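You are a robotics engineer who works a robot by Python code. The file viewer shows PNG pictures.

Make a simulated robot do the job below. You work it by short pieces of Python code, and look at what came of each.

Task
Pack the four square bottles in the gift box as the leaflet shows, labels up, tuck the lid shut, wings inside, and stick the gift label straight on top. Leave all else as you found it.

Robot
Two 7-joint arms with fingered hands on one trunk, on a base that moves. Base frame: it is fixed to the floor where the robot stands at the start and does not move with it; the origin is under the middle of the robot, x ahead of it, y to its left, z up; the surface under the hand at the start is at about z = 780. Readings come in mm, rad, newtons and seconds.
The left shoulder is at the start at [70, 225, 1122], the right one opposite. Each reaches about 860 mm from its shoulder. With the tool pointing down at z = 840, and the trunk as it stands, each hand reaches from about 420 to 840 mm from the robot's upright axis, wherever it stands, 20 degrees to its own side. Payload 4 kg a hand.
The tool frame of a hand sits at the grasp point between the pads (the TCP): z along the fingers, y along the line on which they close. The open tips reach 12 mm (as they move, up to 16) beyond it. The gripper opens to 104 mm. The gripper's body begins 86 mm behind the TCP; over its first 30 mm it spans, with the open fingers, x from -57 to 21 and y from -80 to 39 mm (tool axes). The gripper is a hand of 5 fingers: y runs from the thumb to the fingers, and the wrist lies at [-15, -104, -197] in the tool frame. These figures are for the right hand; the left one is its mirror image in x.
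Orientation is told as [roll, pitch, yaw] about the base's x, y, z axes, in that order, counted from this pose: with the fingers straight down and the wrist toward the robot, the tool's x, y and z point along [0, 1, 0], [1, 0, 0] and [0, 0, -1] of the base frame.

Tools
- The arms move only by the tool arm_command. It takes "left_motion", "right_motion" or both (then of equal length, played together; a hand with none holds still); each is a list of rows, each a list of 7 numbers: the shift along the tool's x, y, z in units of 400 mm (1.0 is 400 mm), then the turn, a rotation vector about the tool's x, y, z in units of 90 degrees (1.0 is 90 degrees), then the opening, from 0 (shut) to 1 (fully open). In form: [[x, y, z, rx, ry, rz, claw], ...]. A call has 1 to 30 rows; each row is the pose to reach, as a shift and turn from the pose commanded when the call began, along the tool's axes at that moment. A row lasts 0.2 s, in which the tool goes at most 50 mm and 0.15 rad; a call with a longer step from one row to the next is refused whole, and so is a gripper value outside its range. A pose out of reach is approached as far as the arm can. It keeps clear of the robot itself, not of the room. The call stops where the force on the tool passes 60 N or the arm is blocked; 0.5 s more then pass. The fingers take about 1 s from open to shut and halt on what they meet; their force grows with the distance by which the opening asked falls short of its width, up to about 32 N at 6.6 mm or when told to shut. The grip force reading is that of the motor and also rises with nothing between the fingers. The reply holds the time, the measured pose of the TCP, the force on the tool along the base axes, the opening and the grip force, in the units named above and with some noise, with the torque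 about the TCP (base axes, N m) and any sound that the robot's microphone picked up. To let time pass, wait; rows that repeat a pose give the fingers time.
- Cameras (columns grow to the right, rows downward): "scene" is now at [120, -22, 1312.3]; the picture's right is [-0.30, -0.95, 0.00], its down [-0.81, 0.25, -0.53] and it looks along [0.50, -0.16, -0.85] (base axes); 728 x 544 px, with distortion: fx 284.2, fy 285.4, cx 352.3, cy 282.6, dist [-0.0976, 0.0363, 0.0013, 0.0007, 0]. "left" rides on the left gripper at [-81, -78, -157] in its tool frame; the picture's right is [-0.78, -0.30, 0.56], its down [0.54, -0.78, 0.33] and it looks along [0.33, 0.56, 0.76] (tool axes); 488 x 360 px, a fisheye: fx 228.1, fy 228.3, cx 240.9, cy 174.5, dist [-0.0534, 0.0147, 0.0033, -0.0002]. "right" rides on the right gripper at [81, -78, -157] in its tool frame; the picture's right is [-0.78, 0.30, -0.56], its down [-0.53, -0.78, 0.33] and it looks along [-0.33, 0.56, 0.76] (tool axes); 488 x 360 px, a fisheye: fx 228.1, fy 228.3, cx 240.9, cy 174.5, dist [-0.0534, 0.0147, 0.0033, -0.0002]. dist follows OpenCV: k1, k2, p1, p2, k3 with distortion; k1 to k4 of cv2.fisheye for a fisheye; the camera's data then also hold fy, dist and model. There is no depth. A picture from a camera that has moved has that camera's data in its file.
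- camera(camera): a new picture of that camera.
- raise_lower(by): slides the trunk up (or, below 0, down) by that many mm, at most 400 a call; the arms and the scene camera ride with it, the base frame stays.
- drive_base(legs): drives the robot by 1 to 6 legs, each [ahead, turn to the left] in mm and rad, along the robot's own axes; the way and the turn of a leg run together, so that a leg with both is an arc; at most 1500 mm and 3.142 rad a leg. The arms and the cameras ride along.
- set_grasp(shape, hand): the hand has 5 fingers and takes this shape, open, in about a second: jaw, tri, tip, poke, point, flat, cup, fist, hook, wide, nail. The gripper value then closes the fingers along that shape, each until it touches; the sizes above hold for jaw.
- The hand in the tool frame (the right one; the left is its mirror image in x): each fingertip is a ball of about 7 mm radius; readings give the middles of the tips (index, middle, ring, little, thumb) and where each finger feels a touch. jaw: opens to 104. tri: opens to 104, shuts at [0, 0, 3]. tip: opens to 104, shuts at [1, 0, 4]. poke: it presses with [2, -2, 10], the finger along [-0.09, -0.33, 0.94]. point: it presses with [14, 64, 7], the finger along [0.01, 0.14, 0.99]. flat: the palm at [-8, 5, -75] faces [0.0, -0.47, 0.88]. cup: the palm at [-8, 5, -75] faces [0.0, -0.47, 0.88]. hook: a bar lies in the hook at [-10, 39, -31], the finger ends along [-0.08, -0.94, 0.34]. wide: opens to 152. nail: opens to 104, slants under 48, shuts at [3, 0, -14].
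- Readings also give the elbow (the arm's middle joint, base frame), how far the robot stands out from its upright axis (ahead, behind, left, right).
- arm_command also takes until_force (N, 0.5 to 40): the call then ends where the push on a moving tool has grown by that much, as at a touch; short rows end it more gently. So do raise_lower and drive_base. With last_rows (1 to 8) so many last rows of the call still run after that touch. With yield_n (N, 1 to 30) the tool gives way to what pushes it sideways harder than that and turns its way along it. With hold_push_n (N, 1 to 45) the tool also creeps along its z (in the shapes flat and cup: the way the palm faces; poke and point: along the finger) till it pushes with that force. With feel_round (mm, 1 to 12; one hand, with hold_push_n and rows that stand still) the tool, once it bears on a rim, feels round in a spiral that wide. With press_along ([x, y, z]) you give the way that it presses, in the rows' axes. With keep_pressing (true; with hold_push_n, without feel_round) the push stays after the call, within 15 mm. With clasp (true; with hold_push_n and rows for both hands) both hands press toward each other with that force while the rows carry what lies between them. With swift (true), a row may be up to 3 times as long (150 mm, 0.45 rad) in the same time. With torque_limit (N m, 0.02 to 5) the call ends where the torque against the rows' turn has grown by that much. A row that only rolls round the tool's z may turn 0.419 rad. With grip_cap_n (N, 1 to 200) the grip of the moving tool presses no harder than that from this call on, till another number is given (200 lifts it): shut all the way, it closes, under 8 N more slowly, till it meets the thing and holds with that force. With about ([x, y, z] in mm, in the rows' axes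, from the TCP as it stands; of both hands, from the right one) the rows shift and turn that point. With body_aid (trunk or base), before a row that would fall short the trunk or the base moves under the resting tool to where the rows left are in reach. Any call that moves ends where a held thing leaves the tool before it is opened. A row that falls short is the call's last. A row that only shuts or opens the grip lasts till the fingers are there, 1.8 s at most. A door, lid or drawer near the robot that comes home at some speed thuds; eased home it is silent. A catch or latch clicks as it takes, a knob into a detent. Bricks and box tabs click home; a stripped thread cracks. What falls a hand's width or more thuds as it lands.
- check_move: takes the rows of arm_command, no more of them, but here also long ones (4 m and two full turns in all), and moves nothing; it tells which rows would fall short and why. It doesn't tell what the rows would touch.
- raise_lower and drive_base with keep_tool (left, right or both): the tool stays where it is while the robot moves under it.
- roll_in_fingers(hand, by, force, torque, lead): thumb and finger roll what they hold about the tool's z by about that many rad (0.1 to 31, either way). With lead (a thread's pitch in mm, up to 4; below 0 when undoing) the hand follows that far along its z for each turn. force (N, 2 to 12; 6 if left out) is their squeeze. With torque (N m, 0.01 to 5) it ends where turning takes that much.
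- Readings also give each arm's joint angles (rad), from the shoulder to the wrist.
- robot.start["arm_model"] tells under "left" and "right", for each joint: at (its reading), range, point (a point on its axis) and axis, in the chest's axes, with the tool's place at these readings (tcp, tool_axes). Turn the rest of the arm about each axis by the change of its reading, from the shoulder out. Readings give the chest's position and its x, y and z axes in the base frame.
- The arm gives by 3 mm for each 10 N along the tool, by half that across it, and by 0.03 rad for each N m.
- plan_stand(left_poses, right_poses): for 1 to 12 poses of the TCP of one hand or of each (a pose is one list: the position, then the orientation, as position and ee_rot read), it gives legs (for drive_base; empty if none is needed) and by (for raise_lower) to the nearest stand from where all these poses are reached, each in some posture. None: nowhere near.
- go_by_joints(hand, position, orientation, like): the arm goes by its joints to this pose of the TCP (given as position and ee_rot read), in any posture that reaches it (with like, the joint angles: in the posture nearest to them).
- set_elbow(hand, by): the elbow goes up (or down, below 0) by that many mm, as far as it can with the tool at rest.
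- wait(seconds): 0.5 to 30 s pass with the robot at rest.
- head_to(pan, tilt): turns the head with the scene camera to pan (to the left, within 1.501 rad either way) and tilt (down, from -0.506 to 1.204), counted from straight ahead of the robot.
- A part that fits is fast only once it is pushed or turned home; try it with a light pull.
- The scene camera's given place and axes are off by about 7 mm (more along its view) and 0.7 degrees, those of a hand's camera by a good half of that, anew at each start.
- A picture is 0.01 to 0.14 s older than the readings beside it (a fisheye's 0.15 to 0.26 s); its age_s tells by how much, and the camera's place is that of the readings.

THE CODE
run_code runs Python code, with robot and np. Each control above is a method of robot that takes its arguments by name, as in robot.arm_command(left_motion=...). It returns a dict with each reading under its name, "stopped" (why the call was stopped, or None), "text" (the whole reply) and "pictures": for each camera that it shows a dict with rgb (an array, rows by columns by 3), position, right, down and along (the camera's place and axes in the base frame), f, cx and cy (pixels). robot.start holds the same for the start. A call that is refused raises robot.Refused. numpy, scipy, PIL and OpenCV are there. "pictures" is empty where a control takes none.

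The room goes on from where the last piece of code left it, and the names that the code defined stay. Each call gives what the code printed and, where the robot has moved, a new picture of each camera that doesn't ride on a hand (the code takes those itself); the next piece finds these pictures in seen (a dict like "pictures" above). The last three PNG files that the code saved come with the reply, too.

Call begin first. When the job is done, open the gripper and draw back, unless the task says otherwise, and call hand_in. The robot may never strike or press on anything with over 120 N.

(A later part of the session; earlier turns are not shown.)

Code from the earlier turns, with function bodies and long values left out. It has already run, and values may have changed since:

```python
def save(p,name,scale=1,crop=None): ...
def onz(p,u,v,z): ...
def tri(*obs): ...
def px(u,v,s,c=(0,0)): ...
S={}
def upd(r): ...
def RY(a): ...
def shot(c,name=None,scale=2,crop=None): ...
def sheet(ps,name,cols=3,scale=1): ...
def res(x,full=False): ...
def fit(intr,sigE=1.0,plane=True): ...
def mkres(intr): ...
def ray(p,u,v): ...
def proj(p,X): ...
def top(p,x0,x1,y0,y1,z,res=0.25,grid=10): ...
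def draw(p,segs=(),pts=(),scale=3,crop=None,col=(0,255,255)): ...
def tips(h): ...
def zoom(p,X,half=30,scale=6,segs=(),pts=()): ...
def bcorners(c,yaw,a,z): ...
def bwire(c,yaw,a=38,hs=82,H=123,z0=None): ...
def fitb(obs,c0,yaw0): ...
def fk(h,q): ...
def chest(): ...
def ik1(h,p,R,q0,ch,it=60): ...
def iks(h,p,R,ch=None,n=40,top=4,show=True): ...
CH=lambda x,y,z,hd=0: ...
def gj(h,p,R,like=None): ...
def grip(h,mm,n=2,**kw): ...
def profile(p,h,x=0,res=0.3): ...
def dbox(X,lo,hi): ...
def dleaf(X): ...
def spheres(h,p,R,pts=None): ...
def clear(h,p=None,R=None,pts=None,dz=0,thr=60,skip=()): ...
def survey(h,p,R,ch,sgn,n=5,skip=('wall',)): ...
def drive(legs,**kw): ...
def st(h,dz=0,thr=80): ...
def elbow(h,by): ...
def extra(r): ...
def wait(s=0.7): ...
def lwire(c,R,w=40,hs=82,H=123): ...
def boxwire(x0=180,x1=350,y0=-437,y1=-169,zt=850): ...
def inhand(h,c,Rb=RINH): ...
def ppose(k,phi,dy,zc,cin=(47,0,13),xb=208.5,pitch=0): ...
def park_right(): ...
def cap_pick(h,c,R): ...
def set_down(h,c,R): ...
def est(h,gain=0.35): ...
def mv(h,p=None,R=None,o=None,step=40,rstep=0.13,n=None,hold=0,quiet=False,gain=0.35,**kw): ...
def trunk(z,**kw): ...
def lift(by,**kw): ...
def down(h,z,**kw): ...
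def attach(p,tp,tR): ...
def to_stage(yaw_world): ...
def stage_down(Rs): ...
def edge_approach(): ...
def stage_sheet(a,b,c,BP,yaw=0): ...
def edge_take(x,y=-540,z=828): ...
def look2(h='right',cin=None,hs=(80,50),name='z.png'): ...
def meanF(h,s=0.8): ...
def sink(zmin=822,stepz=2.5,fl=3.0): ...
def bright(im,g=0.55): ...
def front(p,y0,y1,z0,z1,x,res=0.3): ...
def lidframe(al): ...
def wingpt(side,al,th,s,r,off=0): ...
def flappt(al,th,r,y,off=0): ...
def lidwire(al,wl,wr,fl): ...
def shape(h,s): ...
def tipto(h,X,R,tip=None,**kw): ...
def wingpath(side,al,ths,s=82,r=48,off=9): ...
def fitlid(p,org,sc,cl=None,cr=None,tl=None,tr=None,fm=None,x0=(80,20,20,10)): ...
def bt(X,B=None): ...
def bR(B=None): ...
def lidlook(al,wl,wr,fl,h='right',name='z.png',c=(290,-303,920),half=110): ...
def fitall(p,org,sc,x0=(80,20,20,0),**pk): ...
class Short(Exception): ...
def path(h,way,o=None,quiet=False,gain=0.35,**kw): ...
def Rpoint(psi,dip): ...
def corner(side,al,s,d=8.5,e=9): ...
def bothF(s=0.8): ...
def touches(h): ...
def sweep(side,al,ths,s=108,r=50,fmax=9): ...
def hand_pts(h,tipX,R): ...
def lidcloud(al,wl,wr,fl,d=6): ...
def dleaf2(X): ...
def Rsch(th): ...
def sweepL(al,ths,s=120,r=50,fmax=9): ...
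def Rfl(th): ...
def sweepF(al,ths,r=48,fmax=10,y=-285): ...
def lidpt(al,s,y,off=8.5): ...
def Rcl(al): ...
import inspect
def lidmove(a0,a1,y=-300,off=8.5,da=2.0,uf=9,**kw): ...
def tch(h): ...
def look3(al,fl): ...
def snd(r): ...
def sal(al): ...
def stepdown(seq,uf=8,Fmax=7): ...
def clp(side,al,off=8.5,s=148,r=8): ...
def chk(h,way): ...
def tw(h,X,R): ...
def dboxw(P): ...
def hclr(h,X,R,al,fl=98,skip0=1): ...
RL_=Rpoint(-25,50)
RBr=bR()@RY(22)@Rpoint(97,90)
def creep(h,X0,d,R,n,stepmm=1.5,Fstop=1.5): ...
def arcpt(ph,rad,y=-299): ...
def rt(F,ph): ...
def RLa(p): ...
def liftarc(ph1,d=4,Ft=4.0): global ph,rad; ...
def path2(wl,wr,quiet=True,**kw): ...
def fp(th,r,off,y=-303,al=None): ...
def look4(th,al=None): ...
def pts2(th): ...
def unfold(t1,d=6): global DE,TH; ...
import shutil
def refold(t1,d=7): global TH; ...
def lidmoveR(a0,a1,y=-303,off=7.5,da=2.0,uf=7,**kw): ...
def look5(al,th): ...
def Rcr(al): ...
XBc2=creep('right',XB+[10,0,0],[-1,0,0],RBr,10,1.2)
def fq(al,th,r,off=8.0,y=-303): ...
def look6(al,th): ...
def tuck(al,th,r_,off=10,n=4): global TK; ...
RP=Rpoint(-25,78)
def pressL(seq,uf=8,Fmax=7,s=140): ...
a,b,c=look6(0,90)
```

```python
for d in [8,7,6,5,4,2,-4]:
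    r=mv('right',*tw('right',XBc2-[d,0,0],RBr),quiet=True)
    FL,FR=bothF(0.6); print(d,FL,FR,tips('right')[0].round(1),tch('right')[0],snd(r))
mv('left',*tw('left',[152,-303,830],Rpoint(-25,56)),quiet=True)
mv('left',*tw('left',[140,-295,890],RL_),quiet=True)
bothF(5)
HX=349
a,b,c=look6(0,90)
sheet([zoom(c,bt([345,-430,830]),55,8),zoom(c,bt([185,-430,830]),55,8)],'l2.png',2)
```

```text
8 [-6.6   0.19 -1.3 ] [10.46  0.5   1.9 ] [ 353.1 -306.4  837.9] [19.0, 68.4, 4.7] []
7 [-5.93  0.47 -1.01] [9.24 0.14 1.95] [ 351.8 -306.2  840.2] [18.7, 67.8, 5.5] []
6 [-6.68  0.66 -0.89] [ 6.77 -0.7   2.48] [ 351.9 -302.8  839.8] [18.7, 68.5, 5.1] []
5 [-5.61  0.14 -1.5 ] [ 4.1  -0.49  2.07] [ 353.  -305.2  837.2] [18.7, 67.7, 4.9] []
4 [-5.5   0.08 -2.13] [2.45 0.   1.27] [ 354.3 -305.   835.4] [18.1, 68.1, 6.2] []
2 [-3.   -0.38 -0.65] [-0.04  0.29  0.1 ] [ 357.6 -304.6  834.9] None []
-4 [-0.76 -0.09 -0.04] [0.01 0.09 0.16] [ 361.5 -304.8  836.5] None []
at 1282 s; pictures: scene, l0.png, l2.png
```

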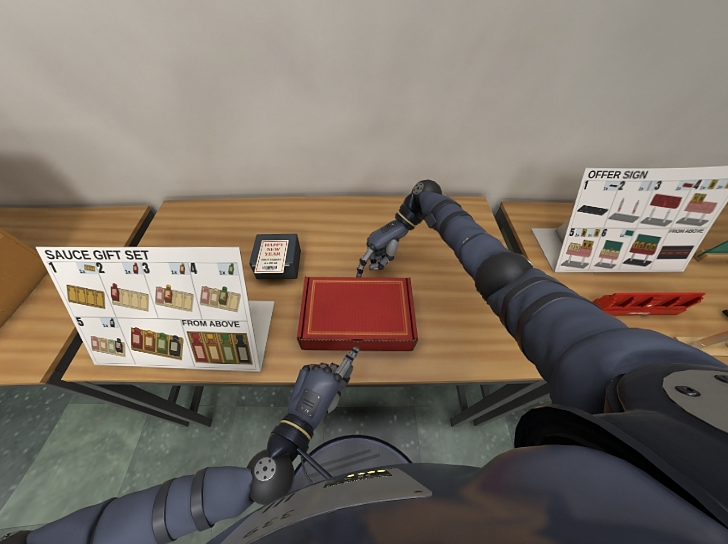

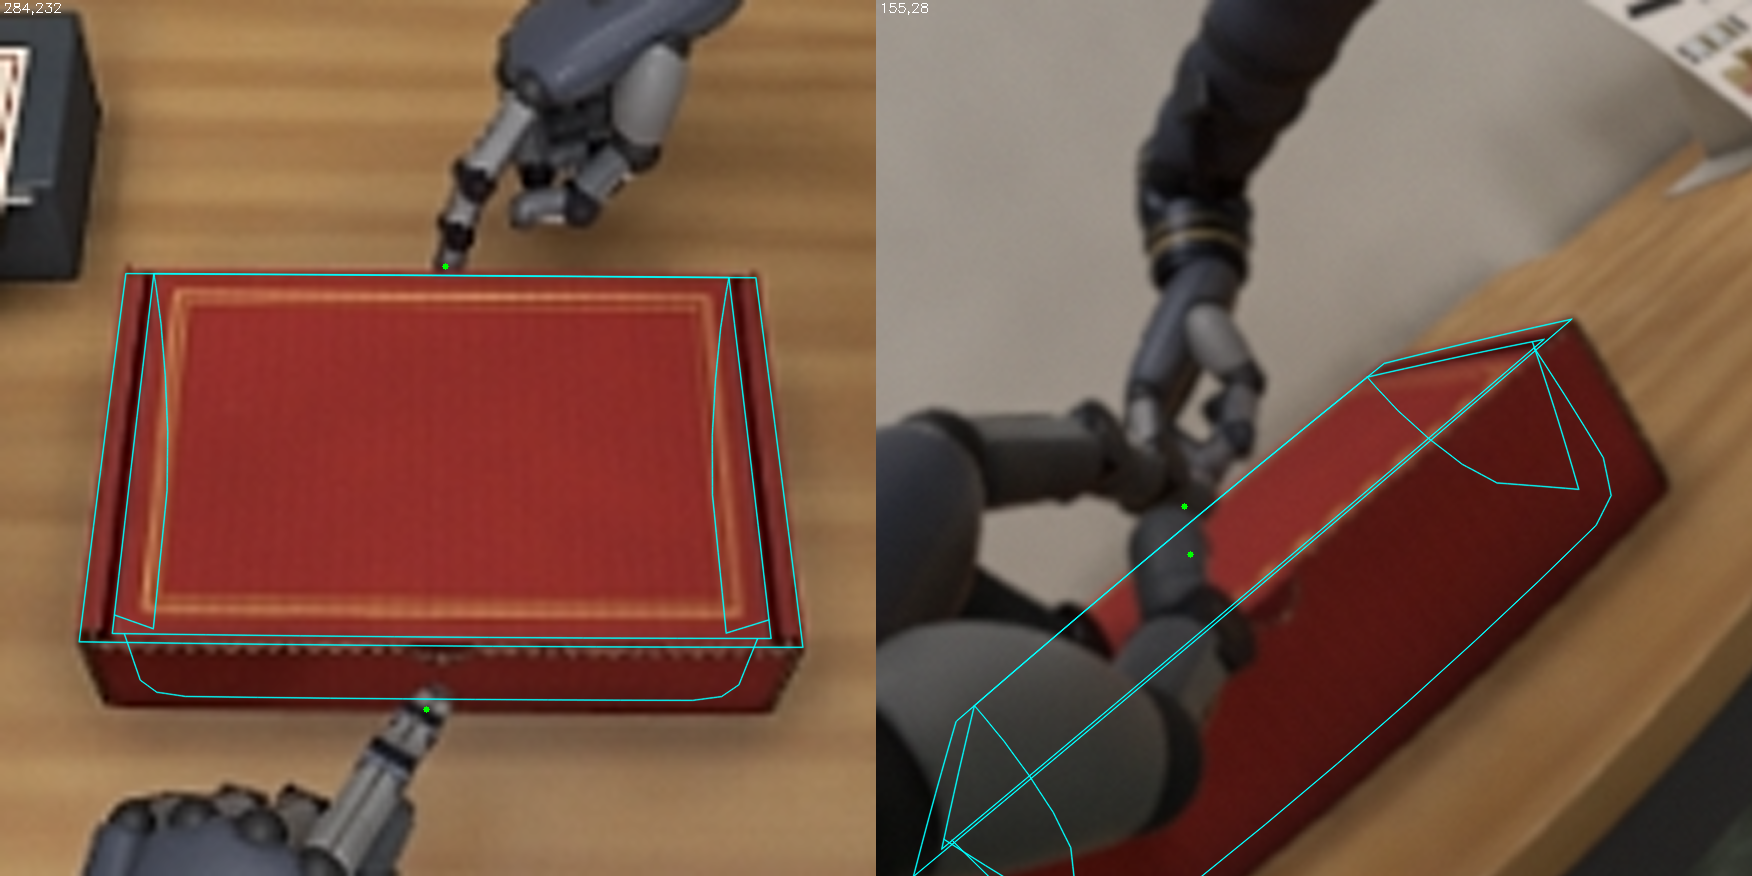

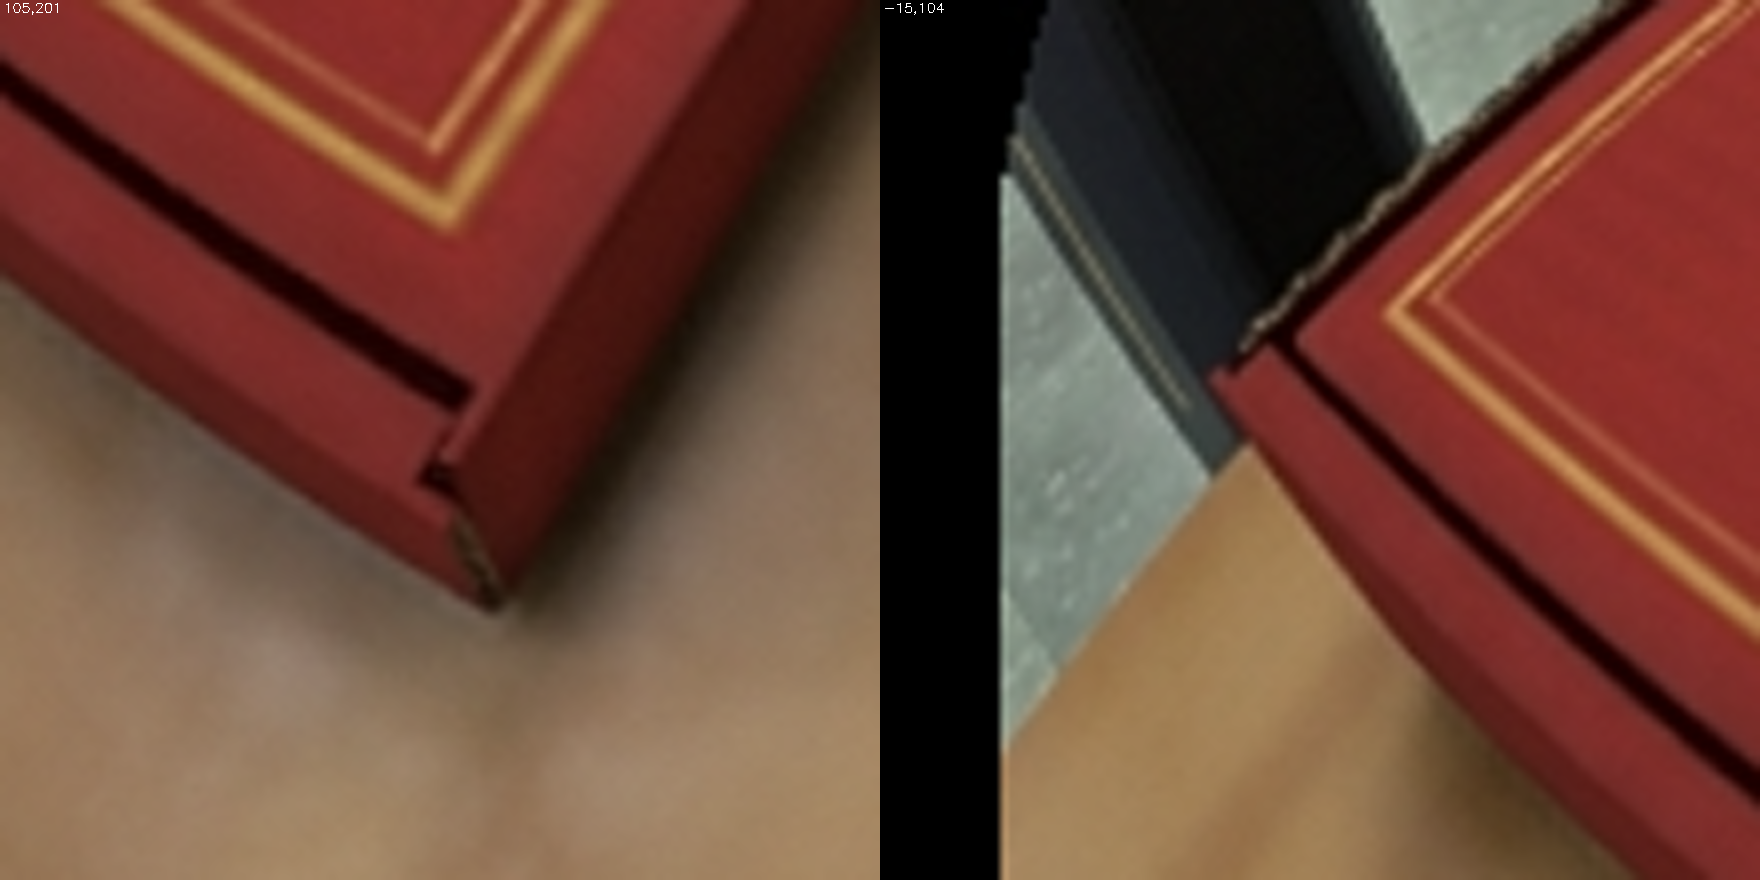

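```python
LBc=np.array([415,-72,850.])
v0=c
mv('right',*tw('right',XBc2+[25,0,10],RBr),quiet=True)
print(chk('right',[tw('right',[400,-220,860],RBr)]))
mv('right',*tw('right',[395,-230,860],RBr),quiet=True); bothF(0.6); st('right')
v1=shot('right')
sheet([zoom(v0,LBc,55,8),zoom(v1,LBc,88,5)],'l0.png',2)
save(v1['rgb'],'l1.png',2)
```

```text
right hand would fall short: row 1 (row 1: joint 4 at its end (1 is at the shoulder); short by 42.0 mm and 0.0 rad; the last pose is in reach with the trunk moved by -50.0 mm; with body_aid the robot looks for a place from which the rows are in reach)
Traceback (most recent call last):
  File "code148", line 5, in <module>
    mv('right',*tw('right',[395,-230,860],RBr),quiet=True); bothF(0.6); st('right')
    ~~^^^^^^^^^^^^^^^^^^^^^^^^^^^^^^^^^^^^^^^^^^^^^^^^^^^^
  File "code46", line 26, in mv
    return path(h,interp(p0,R0,p,R,step,rstep,n)+[(p,R)]*hold,o,quiet,gain,**kw)
  File "code76", line 8, in path
    if not t.startswith('every'): raise Short(t.split('\n')[0])
                                  ^^^^^^^^^^^^^^^^^^^^^^^^^^^^^
Short: right hand would fall short: row 2 (row 2: the arm is stretched; short by 19.0 mm and 0.0 rad; the last pose is in reach with the trunk moved by -50.0 mm; with body_aid the robot looks for a place from which the rows are in reach)
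at 1283 s; pictures: scene
```

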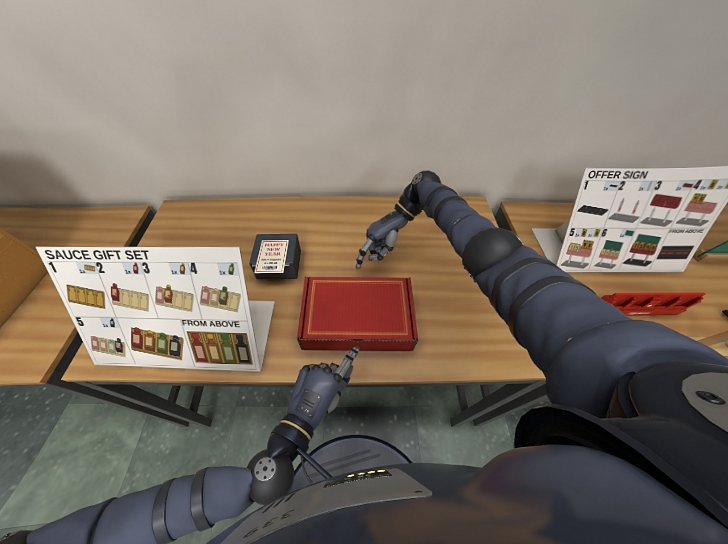

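```python
mv('right',*tw('right',[385,-303,930],RBr),quiet=True)
Rv=Rpoint(75,65)
mv('right',*tw('right',[385,-260,920],Rv),quiet=True)
mv('right',*tw('right',[395,-180,895],Rv),quiet=True); bothF(0.6); st('right')
v1=shot('right')
Rv2=Rpoint(45,60)
mv('right',*tw('right',[385,-160,910],Rv2),quiet=True); bothF(0.6); st('right')
v2=shot('right')
sheet([zoom(v0,LBc,55,8),zoom(v1,LBc,88,5)],'l0.png',2)
sheet([zoom(v2,LBc,88,5),zoom(shot('scene'),LBc,40,11)],'l1.png',2)
save(np.hstack([v1['rgb'],v2['rgb']]),'l2.png',2)
```

```text
q [0.44, 0.346, -0.346, 1.393, -1.845, 0.99, 2.143] elbow [86.2, -562.6, 972.0] chest z 1249.5 {'lid': ('thumb', 17), 'disp': ('fing', 66), 'table': ('thumb', 57), 'box': ('thumb', 19)}
  q [0.099, 0.073, -0.237, 1.789, -2.672, 0.747, 2.758] elbow [-30.9, -503.9, 924.1] chest z 1250.2 {'lid': ('thumb', 2), 'disp': ('fing', 54), 'table': ('thumb', 66), 'box': ('thumb', -4)}
at 1290 s; pictures: scene, l0.png, l1.png, l2.png
```

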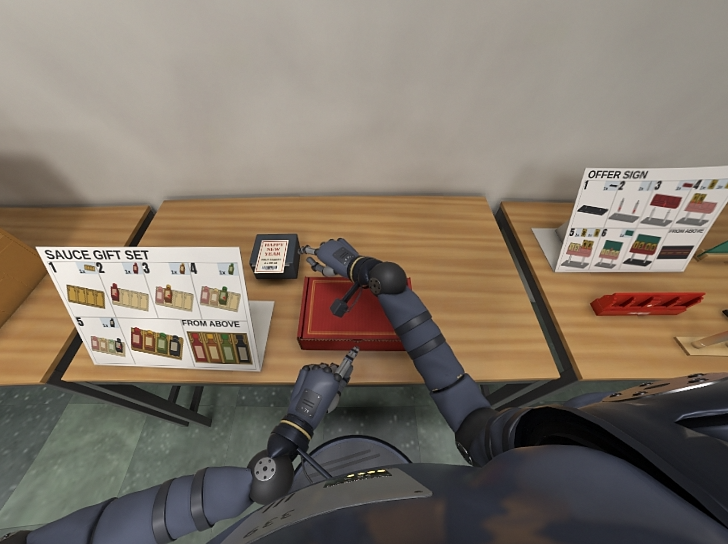

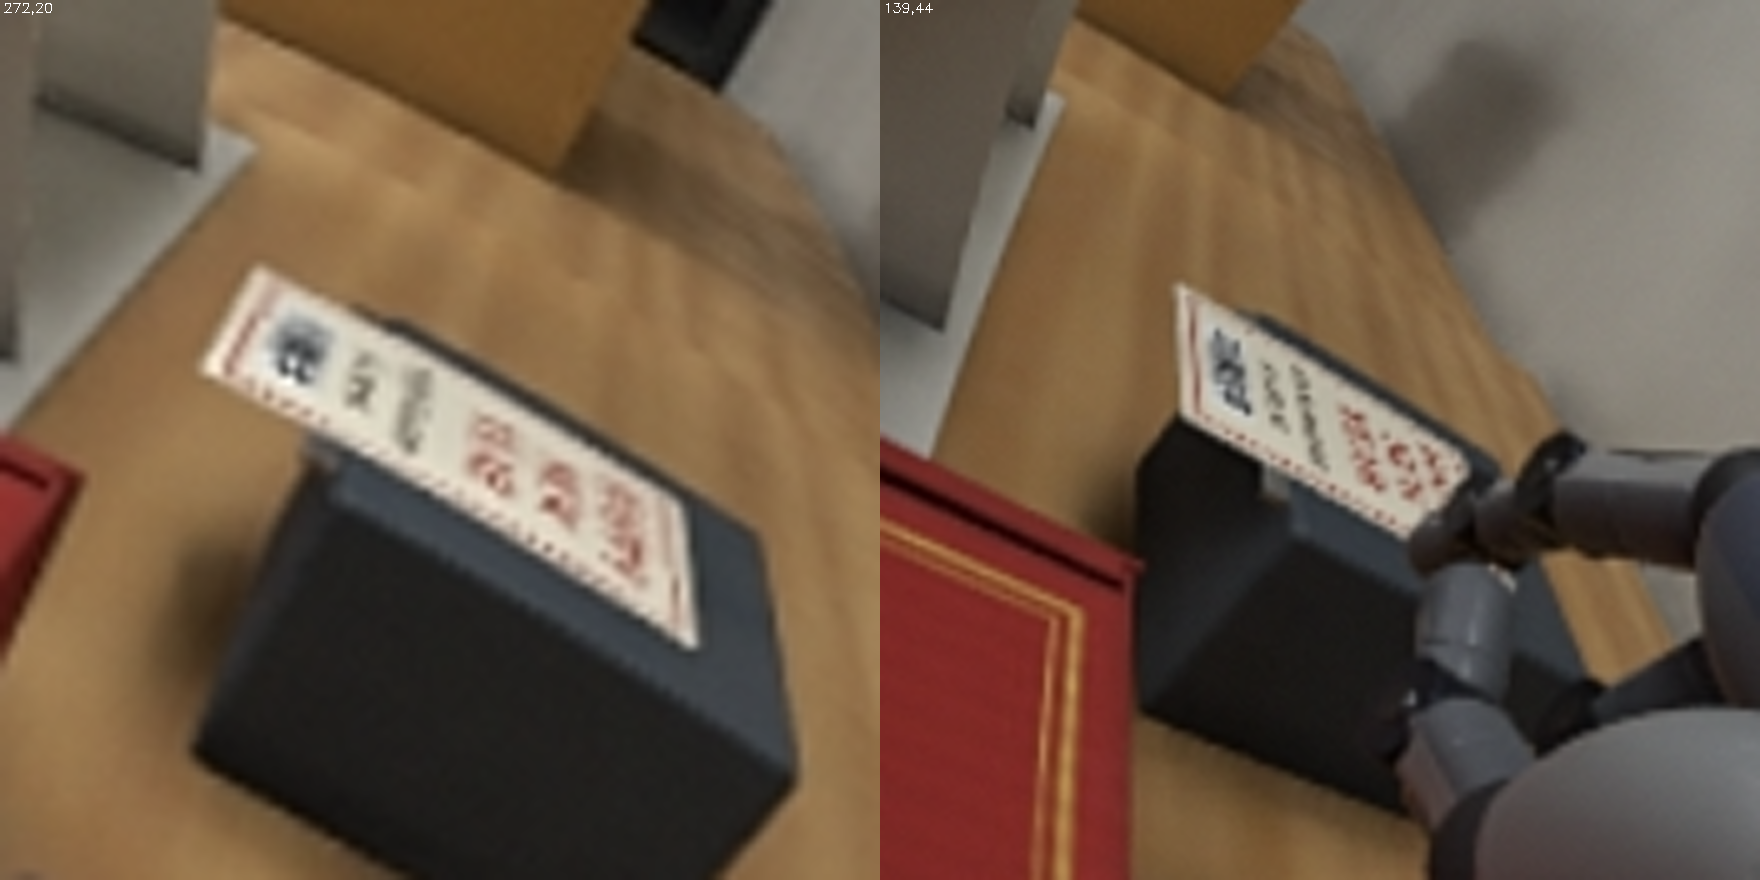

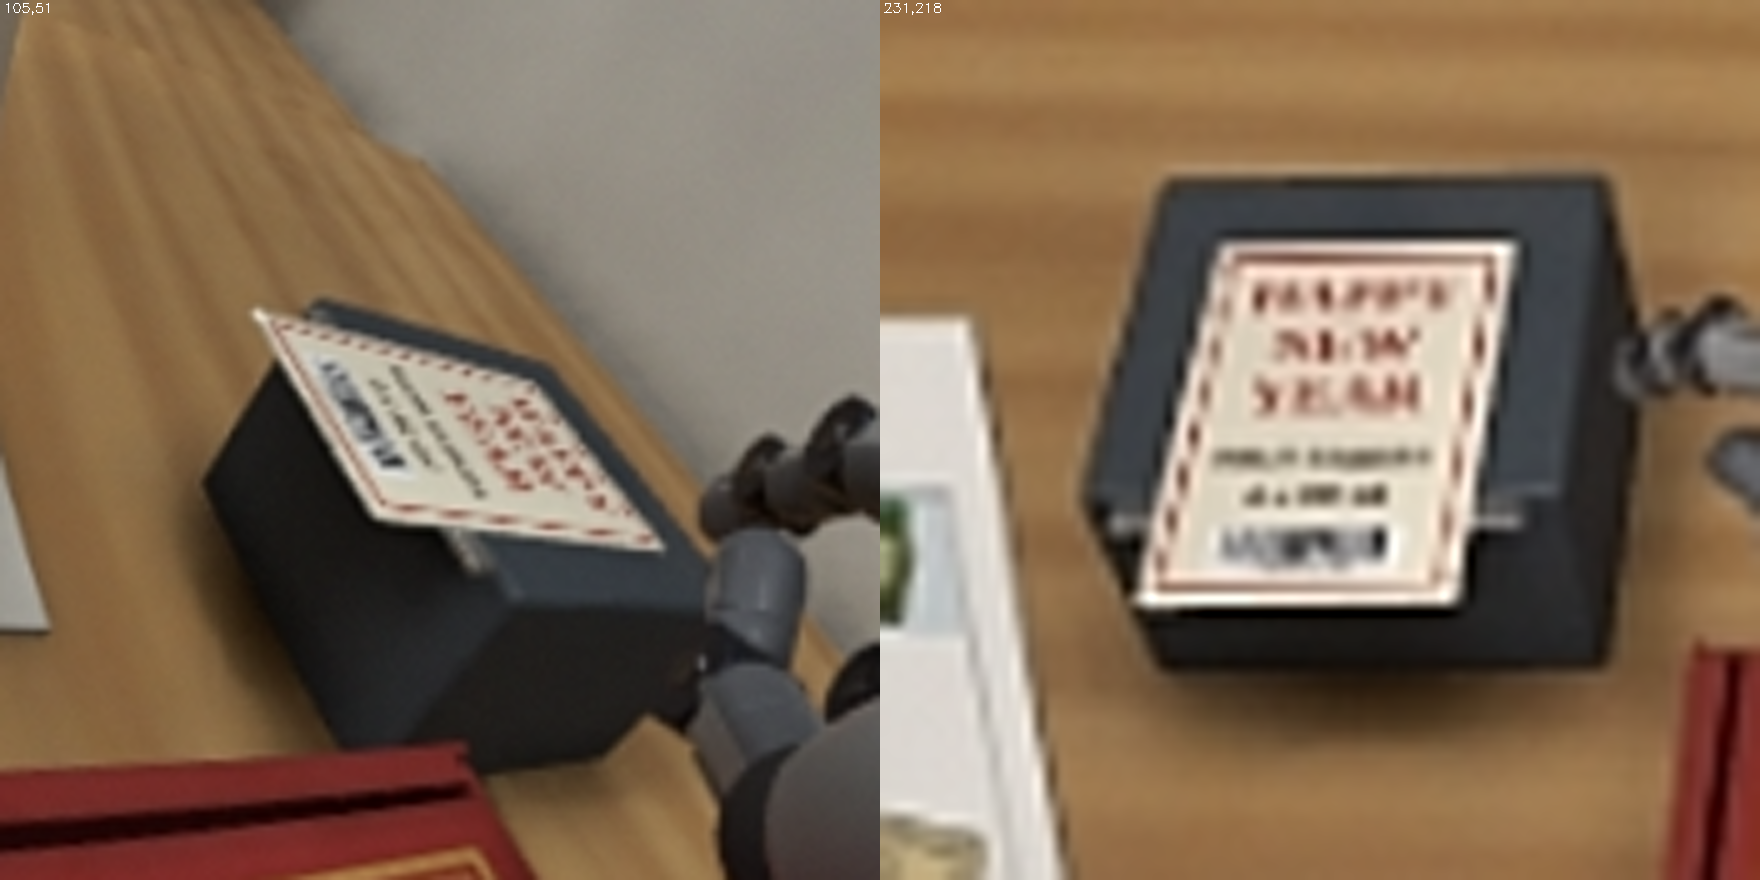

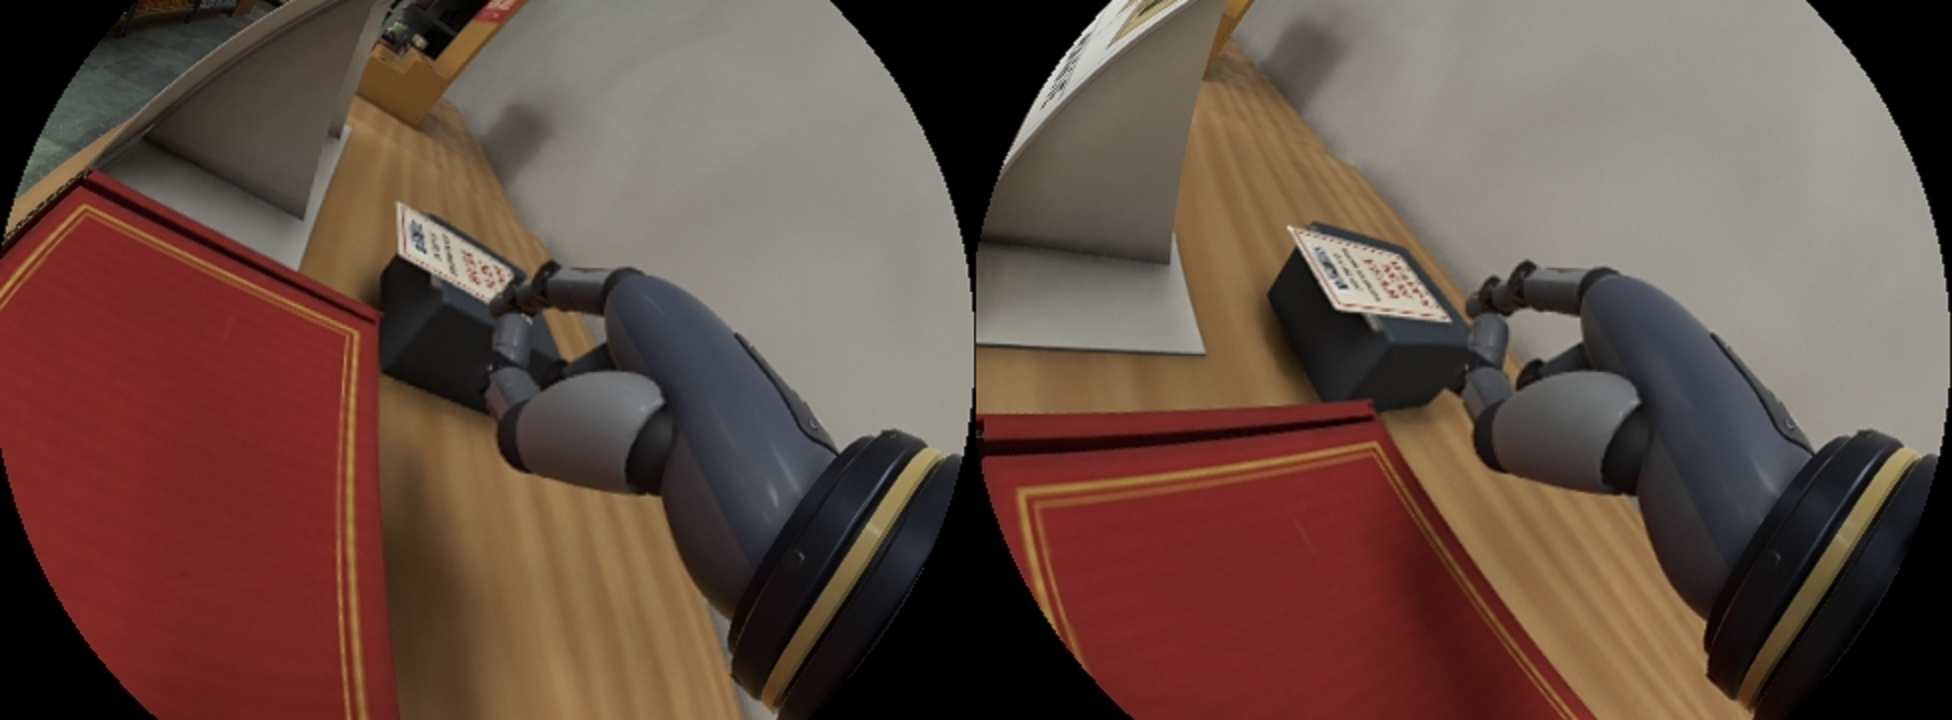

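```python
vs=seen['scene']
V={'0':(v0,8,(272,20),0),'1':(v1,5,(139,44),880),'2':(v2,5,(105,51),0),'s':(vs,11,(231,218),880)}
def T(**kw):
    o=[]
    for k,(u,v) in kw.items():
        p,s,og,dx=V[k[1:]]; o.append((p,*px(u-dx,v,s,og)))
    return o
obs=dict(NL=T(v0=(256,264),v1=(1177,283),v2=(252,311),vs=(1135,605)),
 NR=T(v0=(203,373),v1=(1180,412),v2=(373,518),vs=(1460,606)),
 FR=T(v0=(700,650),v2=(666,549),vs=(1517,241)),
 FL=T(v0=(688,497),v1=(1465,455),v2=(530,380),vs=(1221,241)),
 dFRt=T(v0=(327,500),v1=(1292,537),v2=(513,602),vs=(1560,495)),
 dFRb=T(v0=(192,752),v1=(1143,710),vs=(1607,667)),
 dFLb=T(v1=(1137,465),v2=(203,483),vs=(1158,667)),
 dFLt=T(v2=(312,303),vs=(1085,497)),
 dRRt=T(v0=(797,778),vs=(1605,175)),
 bar=T(v2=(476,573),vs=(1523,521),v1=(1275,500)))
for k,o in obs.items():
    try: print(k,tri(o))
    except Exception as e: print(k,e)
```

```text
NL too many values to unpack (expected 3)
NR too many values to unpack (expected 3)
FR 'tuple' object has no attribute 'get'
FL too many values to unpack (expected 3)
dFRt too many values to unpack (expected 3)
dFRb 'tuple' object has no attribute 'get'
dFLb 'tuple' object has no attribute 'get'
dFLt not enough values to unpack (expected 3, got 2)
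dRRt not enough values to unpack (expected 3, got 2)
bar 'tuple' object has no attribute 'get'
at 1290 s; pictures: none, as the robot has not moved
```

```python
PTS={}
for k,o in obs.items():
    PTS[k],res=tri(*o); print(k,PTS[k].round(1),res)
for a_,b_ in [('NL','NR'),('NR','FR'),('FR','FL'),('FL','NL')]:
    d=PTS[b_]-PTS[a_]; print(a_,b_,np.linalg.norm(d).round(1),np.degrees(np.arctan2(d[1],d[0])).round(1))
```

```text
Traceback (most recent call last):
  File "code151", line 3, in <module>
    PTS[k],res=tri(*o); print(k,PTS[k].round(1),res)
               ~~~^^^^
  File "code2", line 36, in tri
    o,d=ray(p,u,v); M=np.eye(3)-np.outer(d,d); A+=M; b+=M@o; L.append((o,M))
        ~~~^^^^^^^
  File "code15", line 4, in ray
    def ray(p,u,v): return _ray(cor(p),u,v)
                                ~~~^^^
  File "code11", line 6, in cor
    c=CORR[p['cam']] if c is None else c
           ~^^^^^^^
KeyError: 'cam'
at 1290 s; pictures: none, as the robot has not moved
```

```python
vs=shot('scene'); V['s']=(vs,11,(231,218),880)
obs={k:[(vs if 'cam' not in p else p,u,v) for p,u,v in o] for k,o in obs.items()}
PTS={}
for k,o in obs.items():
    PTS[k],res=tri(*o); print(k,PTS[k].round(1),res)
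for a_,b_ in [('NL','NR'),('NR','FR'),('FR','FL'),('FL','NL')]:
    d=PTS[b_]-PTS[a_]; print(a_,b_,np.linalg.norm(d).round(1),np.degrees(np.arctan2(d[1],d[0])).round(1))
```

```text
NL [361.6 -36.2 855.9] [0.8, 0.5, 1.1, 1.0]
NR [ 361.8 -112.5  855.3] [0.9, 0.9, 0.7, 1.3]
FR [ 476.1 -112.   856.3] [0.2, 0.5, 0.7]
FL [476.5 -35.1 856.9] [1.5, 1.7, 1.2, 0.2]
dFRt [ 395.3 -132.7  852. ] [1.2, 0.7, 0.8, 1.0]
dFRb [ 395.3 -132.2  783.1] [0.4, 0.8, 0.6]
dFLb [396.5 -14.  781.5] [1.0, 1.5, 0.8]
dFLt [397.4 -14.3 850.9] [0.2, 0.2]
dRRt [ 502.5 -130.7  852.2] [0.2, 0.2]
bar [ 389.5 -123.9  852.4] [0.4, 1.6, 1.4]
NL NR 76.3 -89.8
NR FR 114.3 0.2
FR FL 76.9 89.7
FL NL 114.9 -179.5
at 1290 s; pictures: none, as the robot has not moved
```

```python
mv('right',*tw('right',[360,-260,1010],Rv2),quiet=True)
Rm=Rpoint(45,40)
mv('right',[330,-300,1000],Rm,quiet=True); st('right')
shape('right','tri'); grip('right',20)
bothF(0.6); print(S['right_fingertips'],S['right_finger_gap'])
mv('left',*tw('left',[130,-250,960],RL_),quiet=True)
a=shot('left'); b=shot('scene'); c=shot('right')
save(np.hstack([a['rgb'],c['rgb']]),'l2.png',2)
```

```text
  q [-0.106, 0.234, -0.005, 2.145, -2.197, 0.621, 2.531] elbow [-79.5, -571.9, 927.3] chest z 1251.1 {}
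[[8.4, 58.2, 3.0], [-9.1, 54.6, 4.2], [-25.0, -8.1, -56.7], [-35.8, -9.2, -63.2], [1.4, -57.5, 3.2]] 95.9
right pos [330.1, -299.5, 999.4] rpy [-0.003, -0.872, 0.787] F [-0.3, 0.3, 0.1] gap 20.3 grip 0.0 stop None
  tips [[8.4, 17.7, 4.1], [-8.7, 17.0, 4.1], [-25.4, -6.3, -54.7], [-36.2, -7.9, -62.0], [-0.9, -17.5, 2.8]]
[[8.4, 17.7, 4.1], [-8.7, 17.0, 4.1], [-25.4, -6.3, -54.7], [-36.2, -7.9, -62.0], [-0.9, -17.5, 2.8]] 19.7
at 1297 s; pictures: scene, l2.png
```

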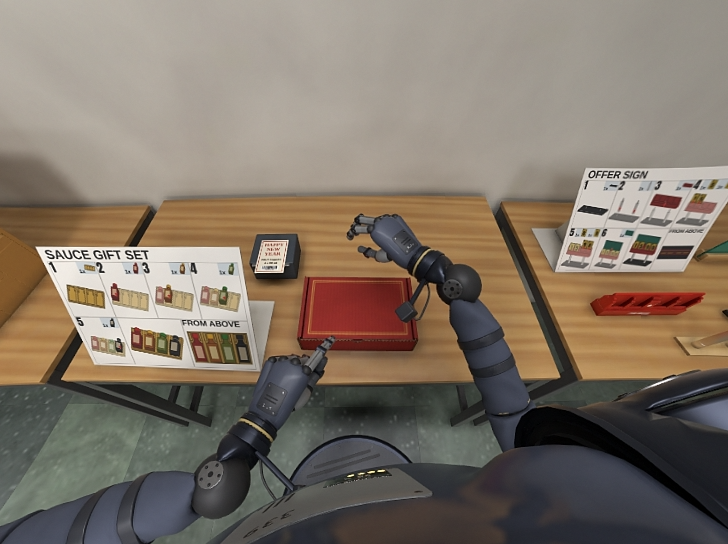

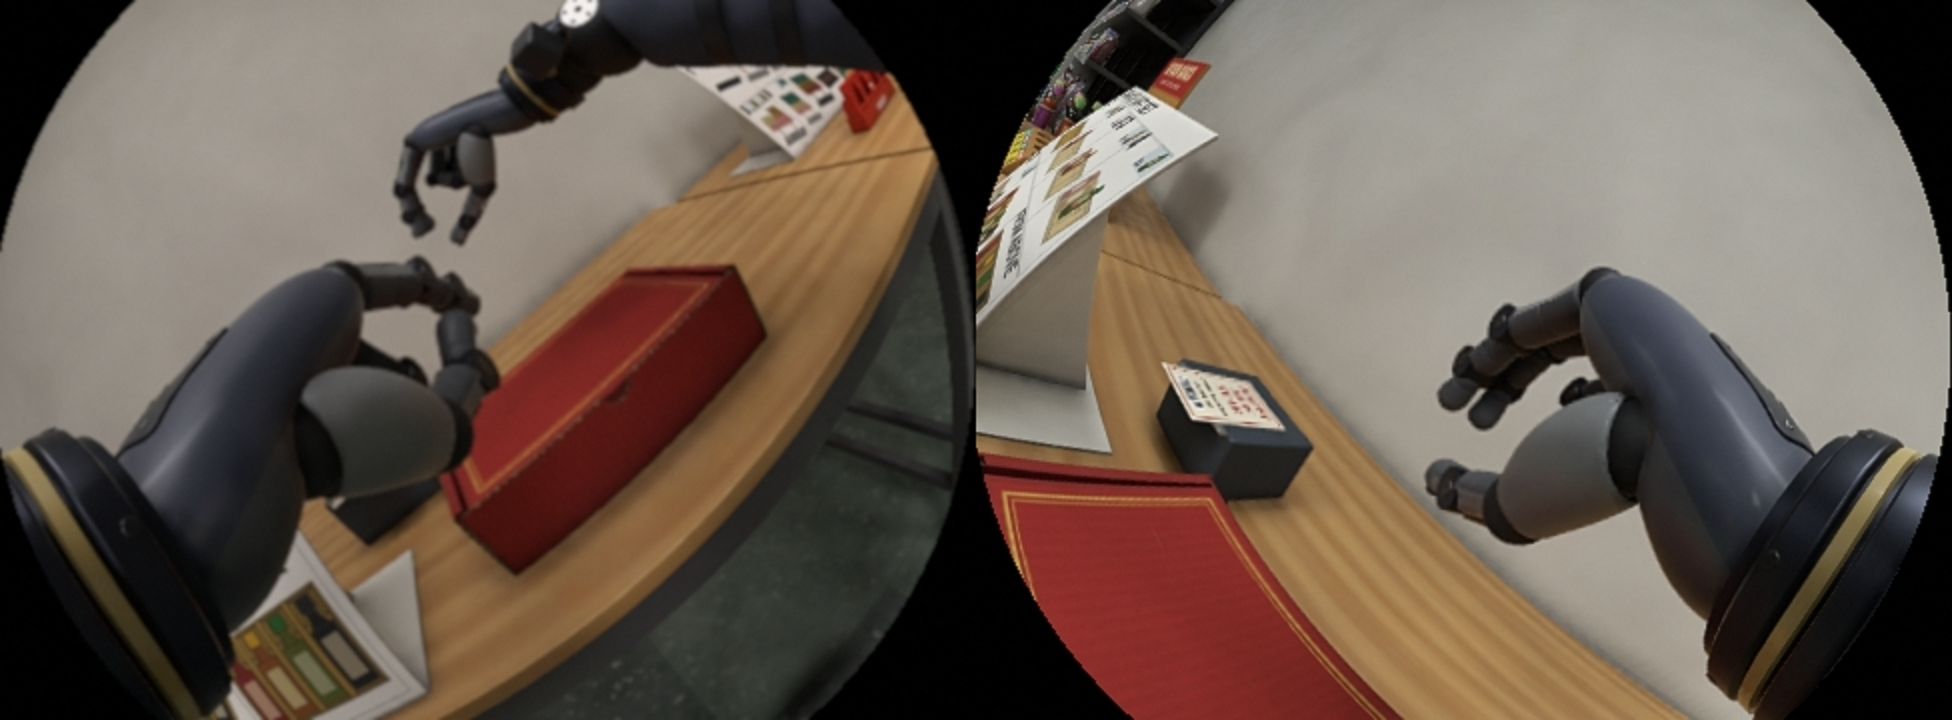

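```python
import cv2
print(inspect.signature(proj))
mv('right',[330,-300,950],Rm,quiet=True); bothF(0.6)
a=shot('left'); pr,Rr=est('right')
def rect(p,O,U,Vv,u0,u1,v0_,v1_,res=0.4,grid=20):
    us=np.arange(u0,u1,res); vs_=np.arange(v1_,v0_,-res)
    G=O+us[None,:,None]*U+vs_[:,None,None]*Vv
    uv=np.array(proj(p,G.reshape(-1,3))).reshape(len(vs_),len(us),-1).astype(np.float32)
    im=cv2.remap(np.ascontiguousarray(p['rgb']),uv[...,0],uv[...,1],cv2.INTER_CUBIC)
    if grid:
        ov=im.copy()
        for u in np.arange(np.ceil(u0/grid)*grid,u1,grid):
            c_=int((u-u0)/res); cv2.line(ov,(c_,0),(c_,len(vs_)),(0,255,255),1); cv2.putText(im,str(int(u)),(c_+2,12),0,0.4,(255,255,0),1); cv2.putText(ov,str(int(u)),(c_+2,12),0,0.4,(255,255,0),1)
        for v in np.arange(np.ceil(v0_/grid)*grid,v1_,grid):
            c_=int((v1_-v)/res); cv2.line(ov,(0,c_),(len(us),c_),(0,255,255),1); cv2.putText(im,str(int(v)),(2,c_-2),0,0.4,(255,255,0),1); cv2.putText(ov,str(int(v)),(2,c_-2),0,0.4,(255,255,0),1)
        im=cv2.addWeighted(im,0.7,ov,0.3,0)
    return im
im=rect(a,pr-5*Rr[:,0],Rr[:,2],Rr[:,1],-280,40,-180,70,0.3)
save(im,'l0.png',1)
print('cam in tool',Rr.T@(np.array(a['position'])-pr))
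save(a['rgb'],'l1.png',2)
```

```text
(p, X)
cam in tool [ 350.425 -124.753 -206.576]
at 1298 s; pictures: scene, l0.png, l1.png
```

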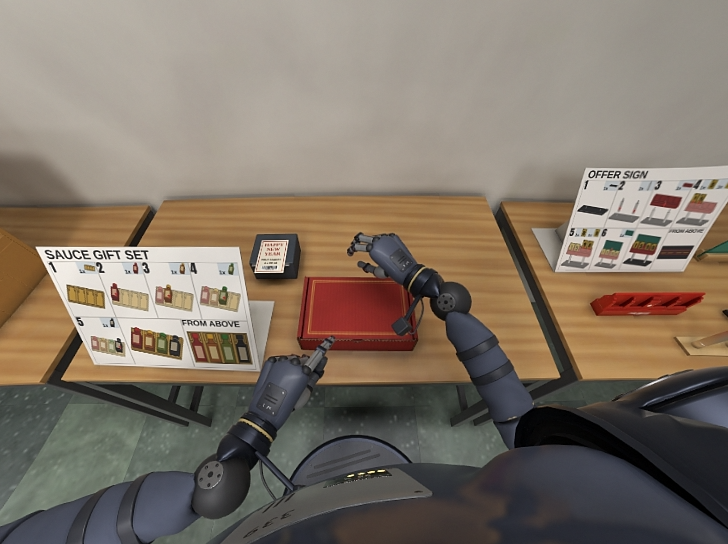

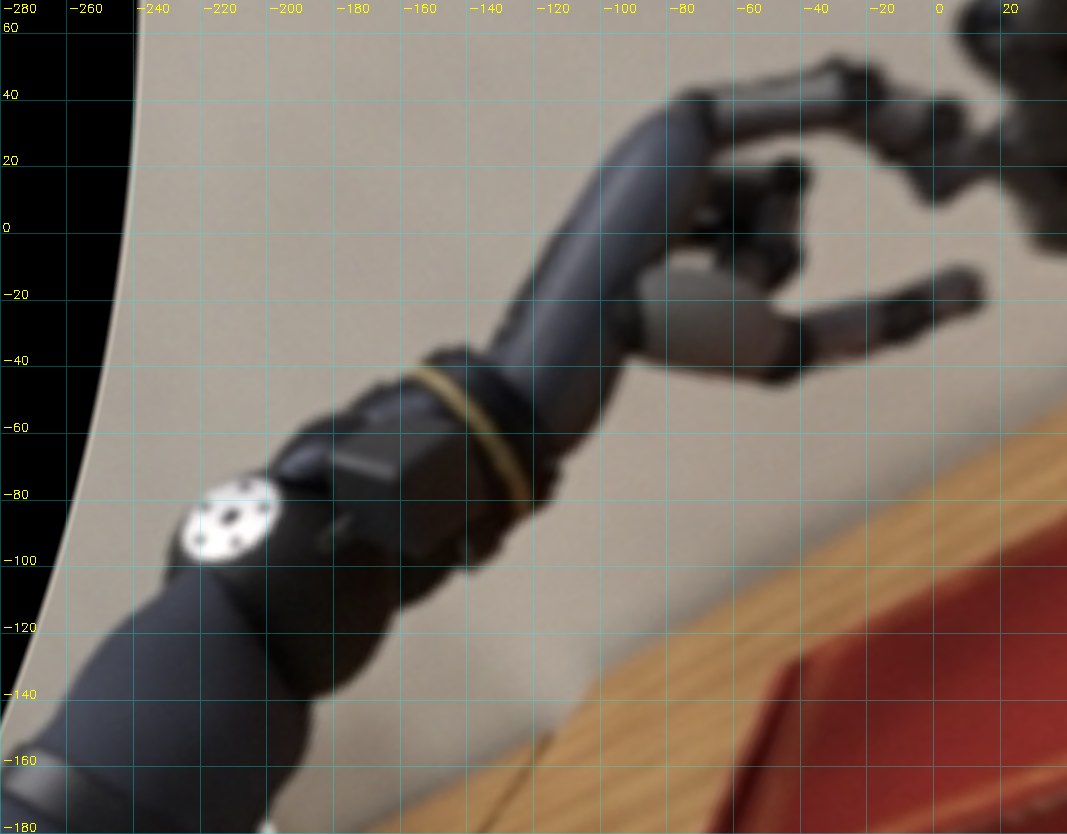

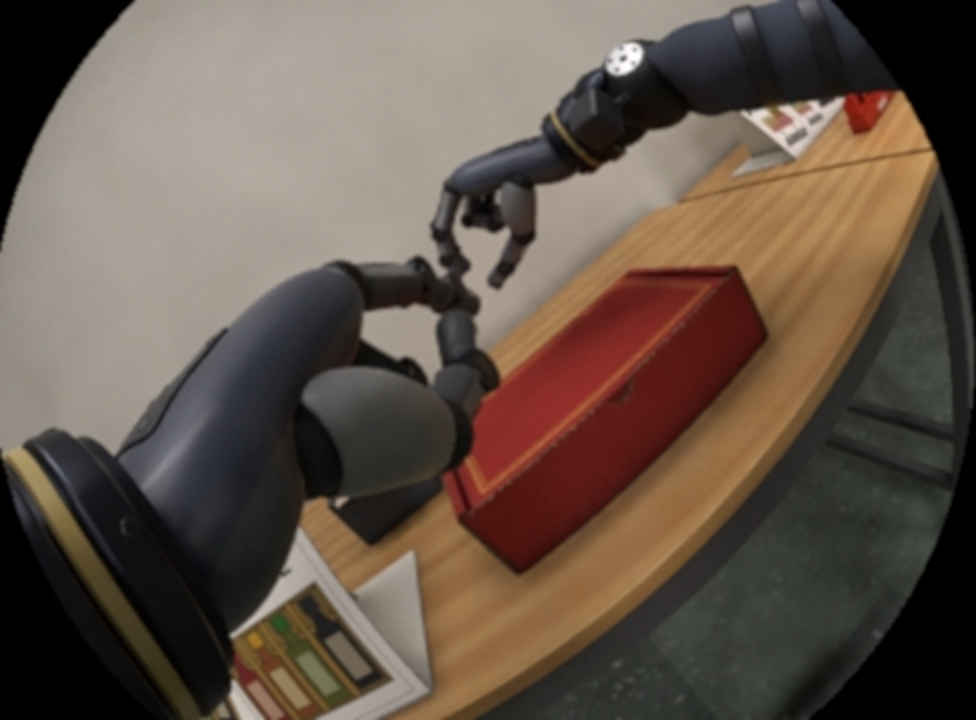

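```python
print(onz(v2,96,131,782),onz(v2,113.5,176.5,782))
HT=[((0,-17,4),7),((0,-25,-10),8),((2,-30,-28),9),((3,-34,-44),11),((3,-27,-68),17),((0,-40,-105),22),((-30,-40,-105),22),
    ((-15,-62,-137),33),((-15,-82,-162),31),((-15,-104,-197),39),((4,28,-72),14),((-44,18,-78),14),((-20,24,-76),15),((0,-5,-100),18),((-38,-8,-100),18),
    ((8,42,-25),10),((8,33,0),8),((-9,42,-25),10),((-9,33,0),8),((-27,18,-44),10),((-42,14,-52),10),((-25,-7,-55),8),((-36,-8,-62),8),((81,-78,-157),27),((45,-82,-165),10)]
def hpts(h,p,R):
    s=1 if h=='right' else -1
    return np.array([p+R@(np.array(c)*[s,1,1]) for c,r in HT]),np.array([r for c,r in HT],float)
def dsup(P): return dbox(P,[200,-12,780],[312,-4,1000])
def ddisp(P): return np.minimum(dbox(P,[395,-133,780],[503,-13,855]),dbox(P,[388,-125,849],[396,-22,855]))
def hcl(h,p,R):
    P,rr=hpts(h,p,R); o={}
    for k,f in dict(box=dboxw,leaf=dleaf2,sup=dsup,disp=ddisp).items():
        d=f(P)-rr; o[k]=(int(round(d.min())),int(d.argmin()))
    o['table']=int(round((P[:,2]-rr-780).min()))
    return o
def Rin(psi,d): return RY(d)@Rpoint(psi,0)
for h in ('left','right'):
  for nm,f in (('head',Rpoint),('inpl',Rin)):
    for d in (25,30,35,40,45):
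        best=None
        for psi in range(-10,60,3):
            for y in (-100,-90,-75):
                R=f(psi,d); p=np.array([372,y,856.])-R@[0,0,3]
                o=hcl(h,p,R); m=min(o['box'][0],o['leaf'][0],o['sup'][0],o['table'])
                if best is None or m>best[0]: best=(m,psi,y,o)
        print(h,nm,d,best)
```

```text
[314.152   7.593 782.   ] [320.875 -79.089 782.   ]
left head 25 (-22, -4, -90, {'box': (-20, 23), 'leaf': (-22, 9), 'sup': (15, 14), 'disp': (17, 0), 'table': 27})
left head 30 (-9, 5, -100, {'box': (-9, 23), 'leaf': (-9, 8), 'sup': (35, 11), 'disp': (18, 0), 'table': 47})
left head 35 (7, 11, -100, {'box': (7, 23), 'leaf': (7, 7), 'sup': (41, 11), 'disp': (19, 0), 'table': 55})
left head 40 (20, 20, -100, {'box': (20, 9), 'leaf': (27, 7), 'sup': (50, 11), 'disp': (19, 0), 'table': 55})
left head 45 (32, 23, -100, {'box': (33, 7), 'leaf': (32, 7), 'sup': (51, 11), 'disp': (18, 16), 'table': 56})
left inpl 25 (-23, -4, -100, {'box': (-22, 23), 'leaf': (-23, 9), 'sup': (24, 11), 'disp': (17, 0), 'table': 27})
left inpl 30 (-12, 5, -100, {'box': (-12, 23), 'leaf': (-11, 8), 'sup': (37, 11), 'disp': (18, 0), 'table': 47})
left inpl 35 (-2, 8, -100, {'box': (0, 23), 'leaf': (-2, 8), 'sup': (42, 11), 'disp': (19, 0), 'table': 55})
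left inpl 40 (6, 14, -100, {'box': (6, 23), 'leaf': (10, 7), 'sup': (51, 11), 'disp': (19, 16), 'table': 55})
left inpl 45 (15, 17, -100, {'box': (15, 23), 'leaf': (16, 7), 'sup': (56, 11), 'disp': (17, 16), 'table': 56})
right head 25 (-17, 2, -100, {'box': (13, 8), 'leaf': (-17, 23), 'sup': (-11, 23), 'disp': (17, 0), 'table': 27})
right head 30 (-20, -4, -90, {'box': (38, 6), 'leaf': (-18, 8), 'sup': (-20, 23), 'disp': (18, 0), 'table': 47})
right head 35 (-3, 26, -100, {'box': (-3, 9), 'leaf': (1, 23), 'sup': (68, 23), 'disp': (18, 0), 'table': 55})
right head 40 (15, 32, -100, {'box': (15, 7), 'leaf': (20, 23), 'sup': (85, 23), 'disp': (19, 0), 'table': 55})
right head 45 (28, 35, -100, {'box': (28, 7), 'leaf': (28, 23), 'sup': (89, 15), 'disp': (18, 18), 'table': 56})
right inpl 25 (-17, 2, -100, {'box': (14, 8), 'leaf': (-17, 23), 'sup': (-12, 23), 'disp': (17, 0), 'table': 27})
right inpl 30 (-20, 20, -90, {'box': (-20, 8), 'leaf': (-20, 23), 'sup': (33, 23), 'disp': (18, 0), 'table': 38})
right inpl 35 (-12, 23, -100, {'box': (-12, 9), 'leaf': (-10, 23), 'sup': (51, 23), 'disp': (19, 0), 'table': 54})
right inpl 40 (0, 26, -100, {'box': (0, 9), 'leaf': (1, 23), 'sup': (60, 23), 'disp': (17, 18), 'table': 55})
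right inpl 45 (10, 29, -100, {'box': (11, 7), 'leaf': (10, 23), 'sup': (68, 23), 'disp': (15, 18), 'table': 56})
at 1298 s; pictures: none, as the robot has not moved
```

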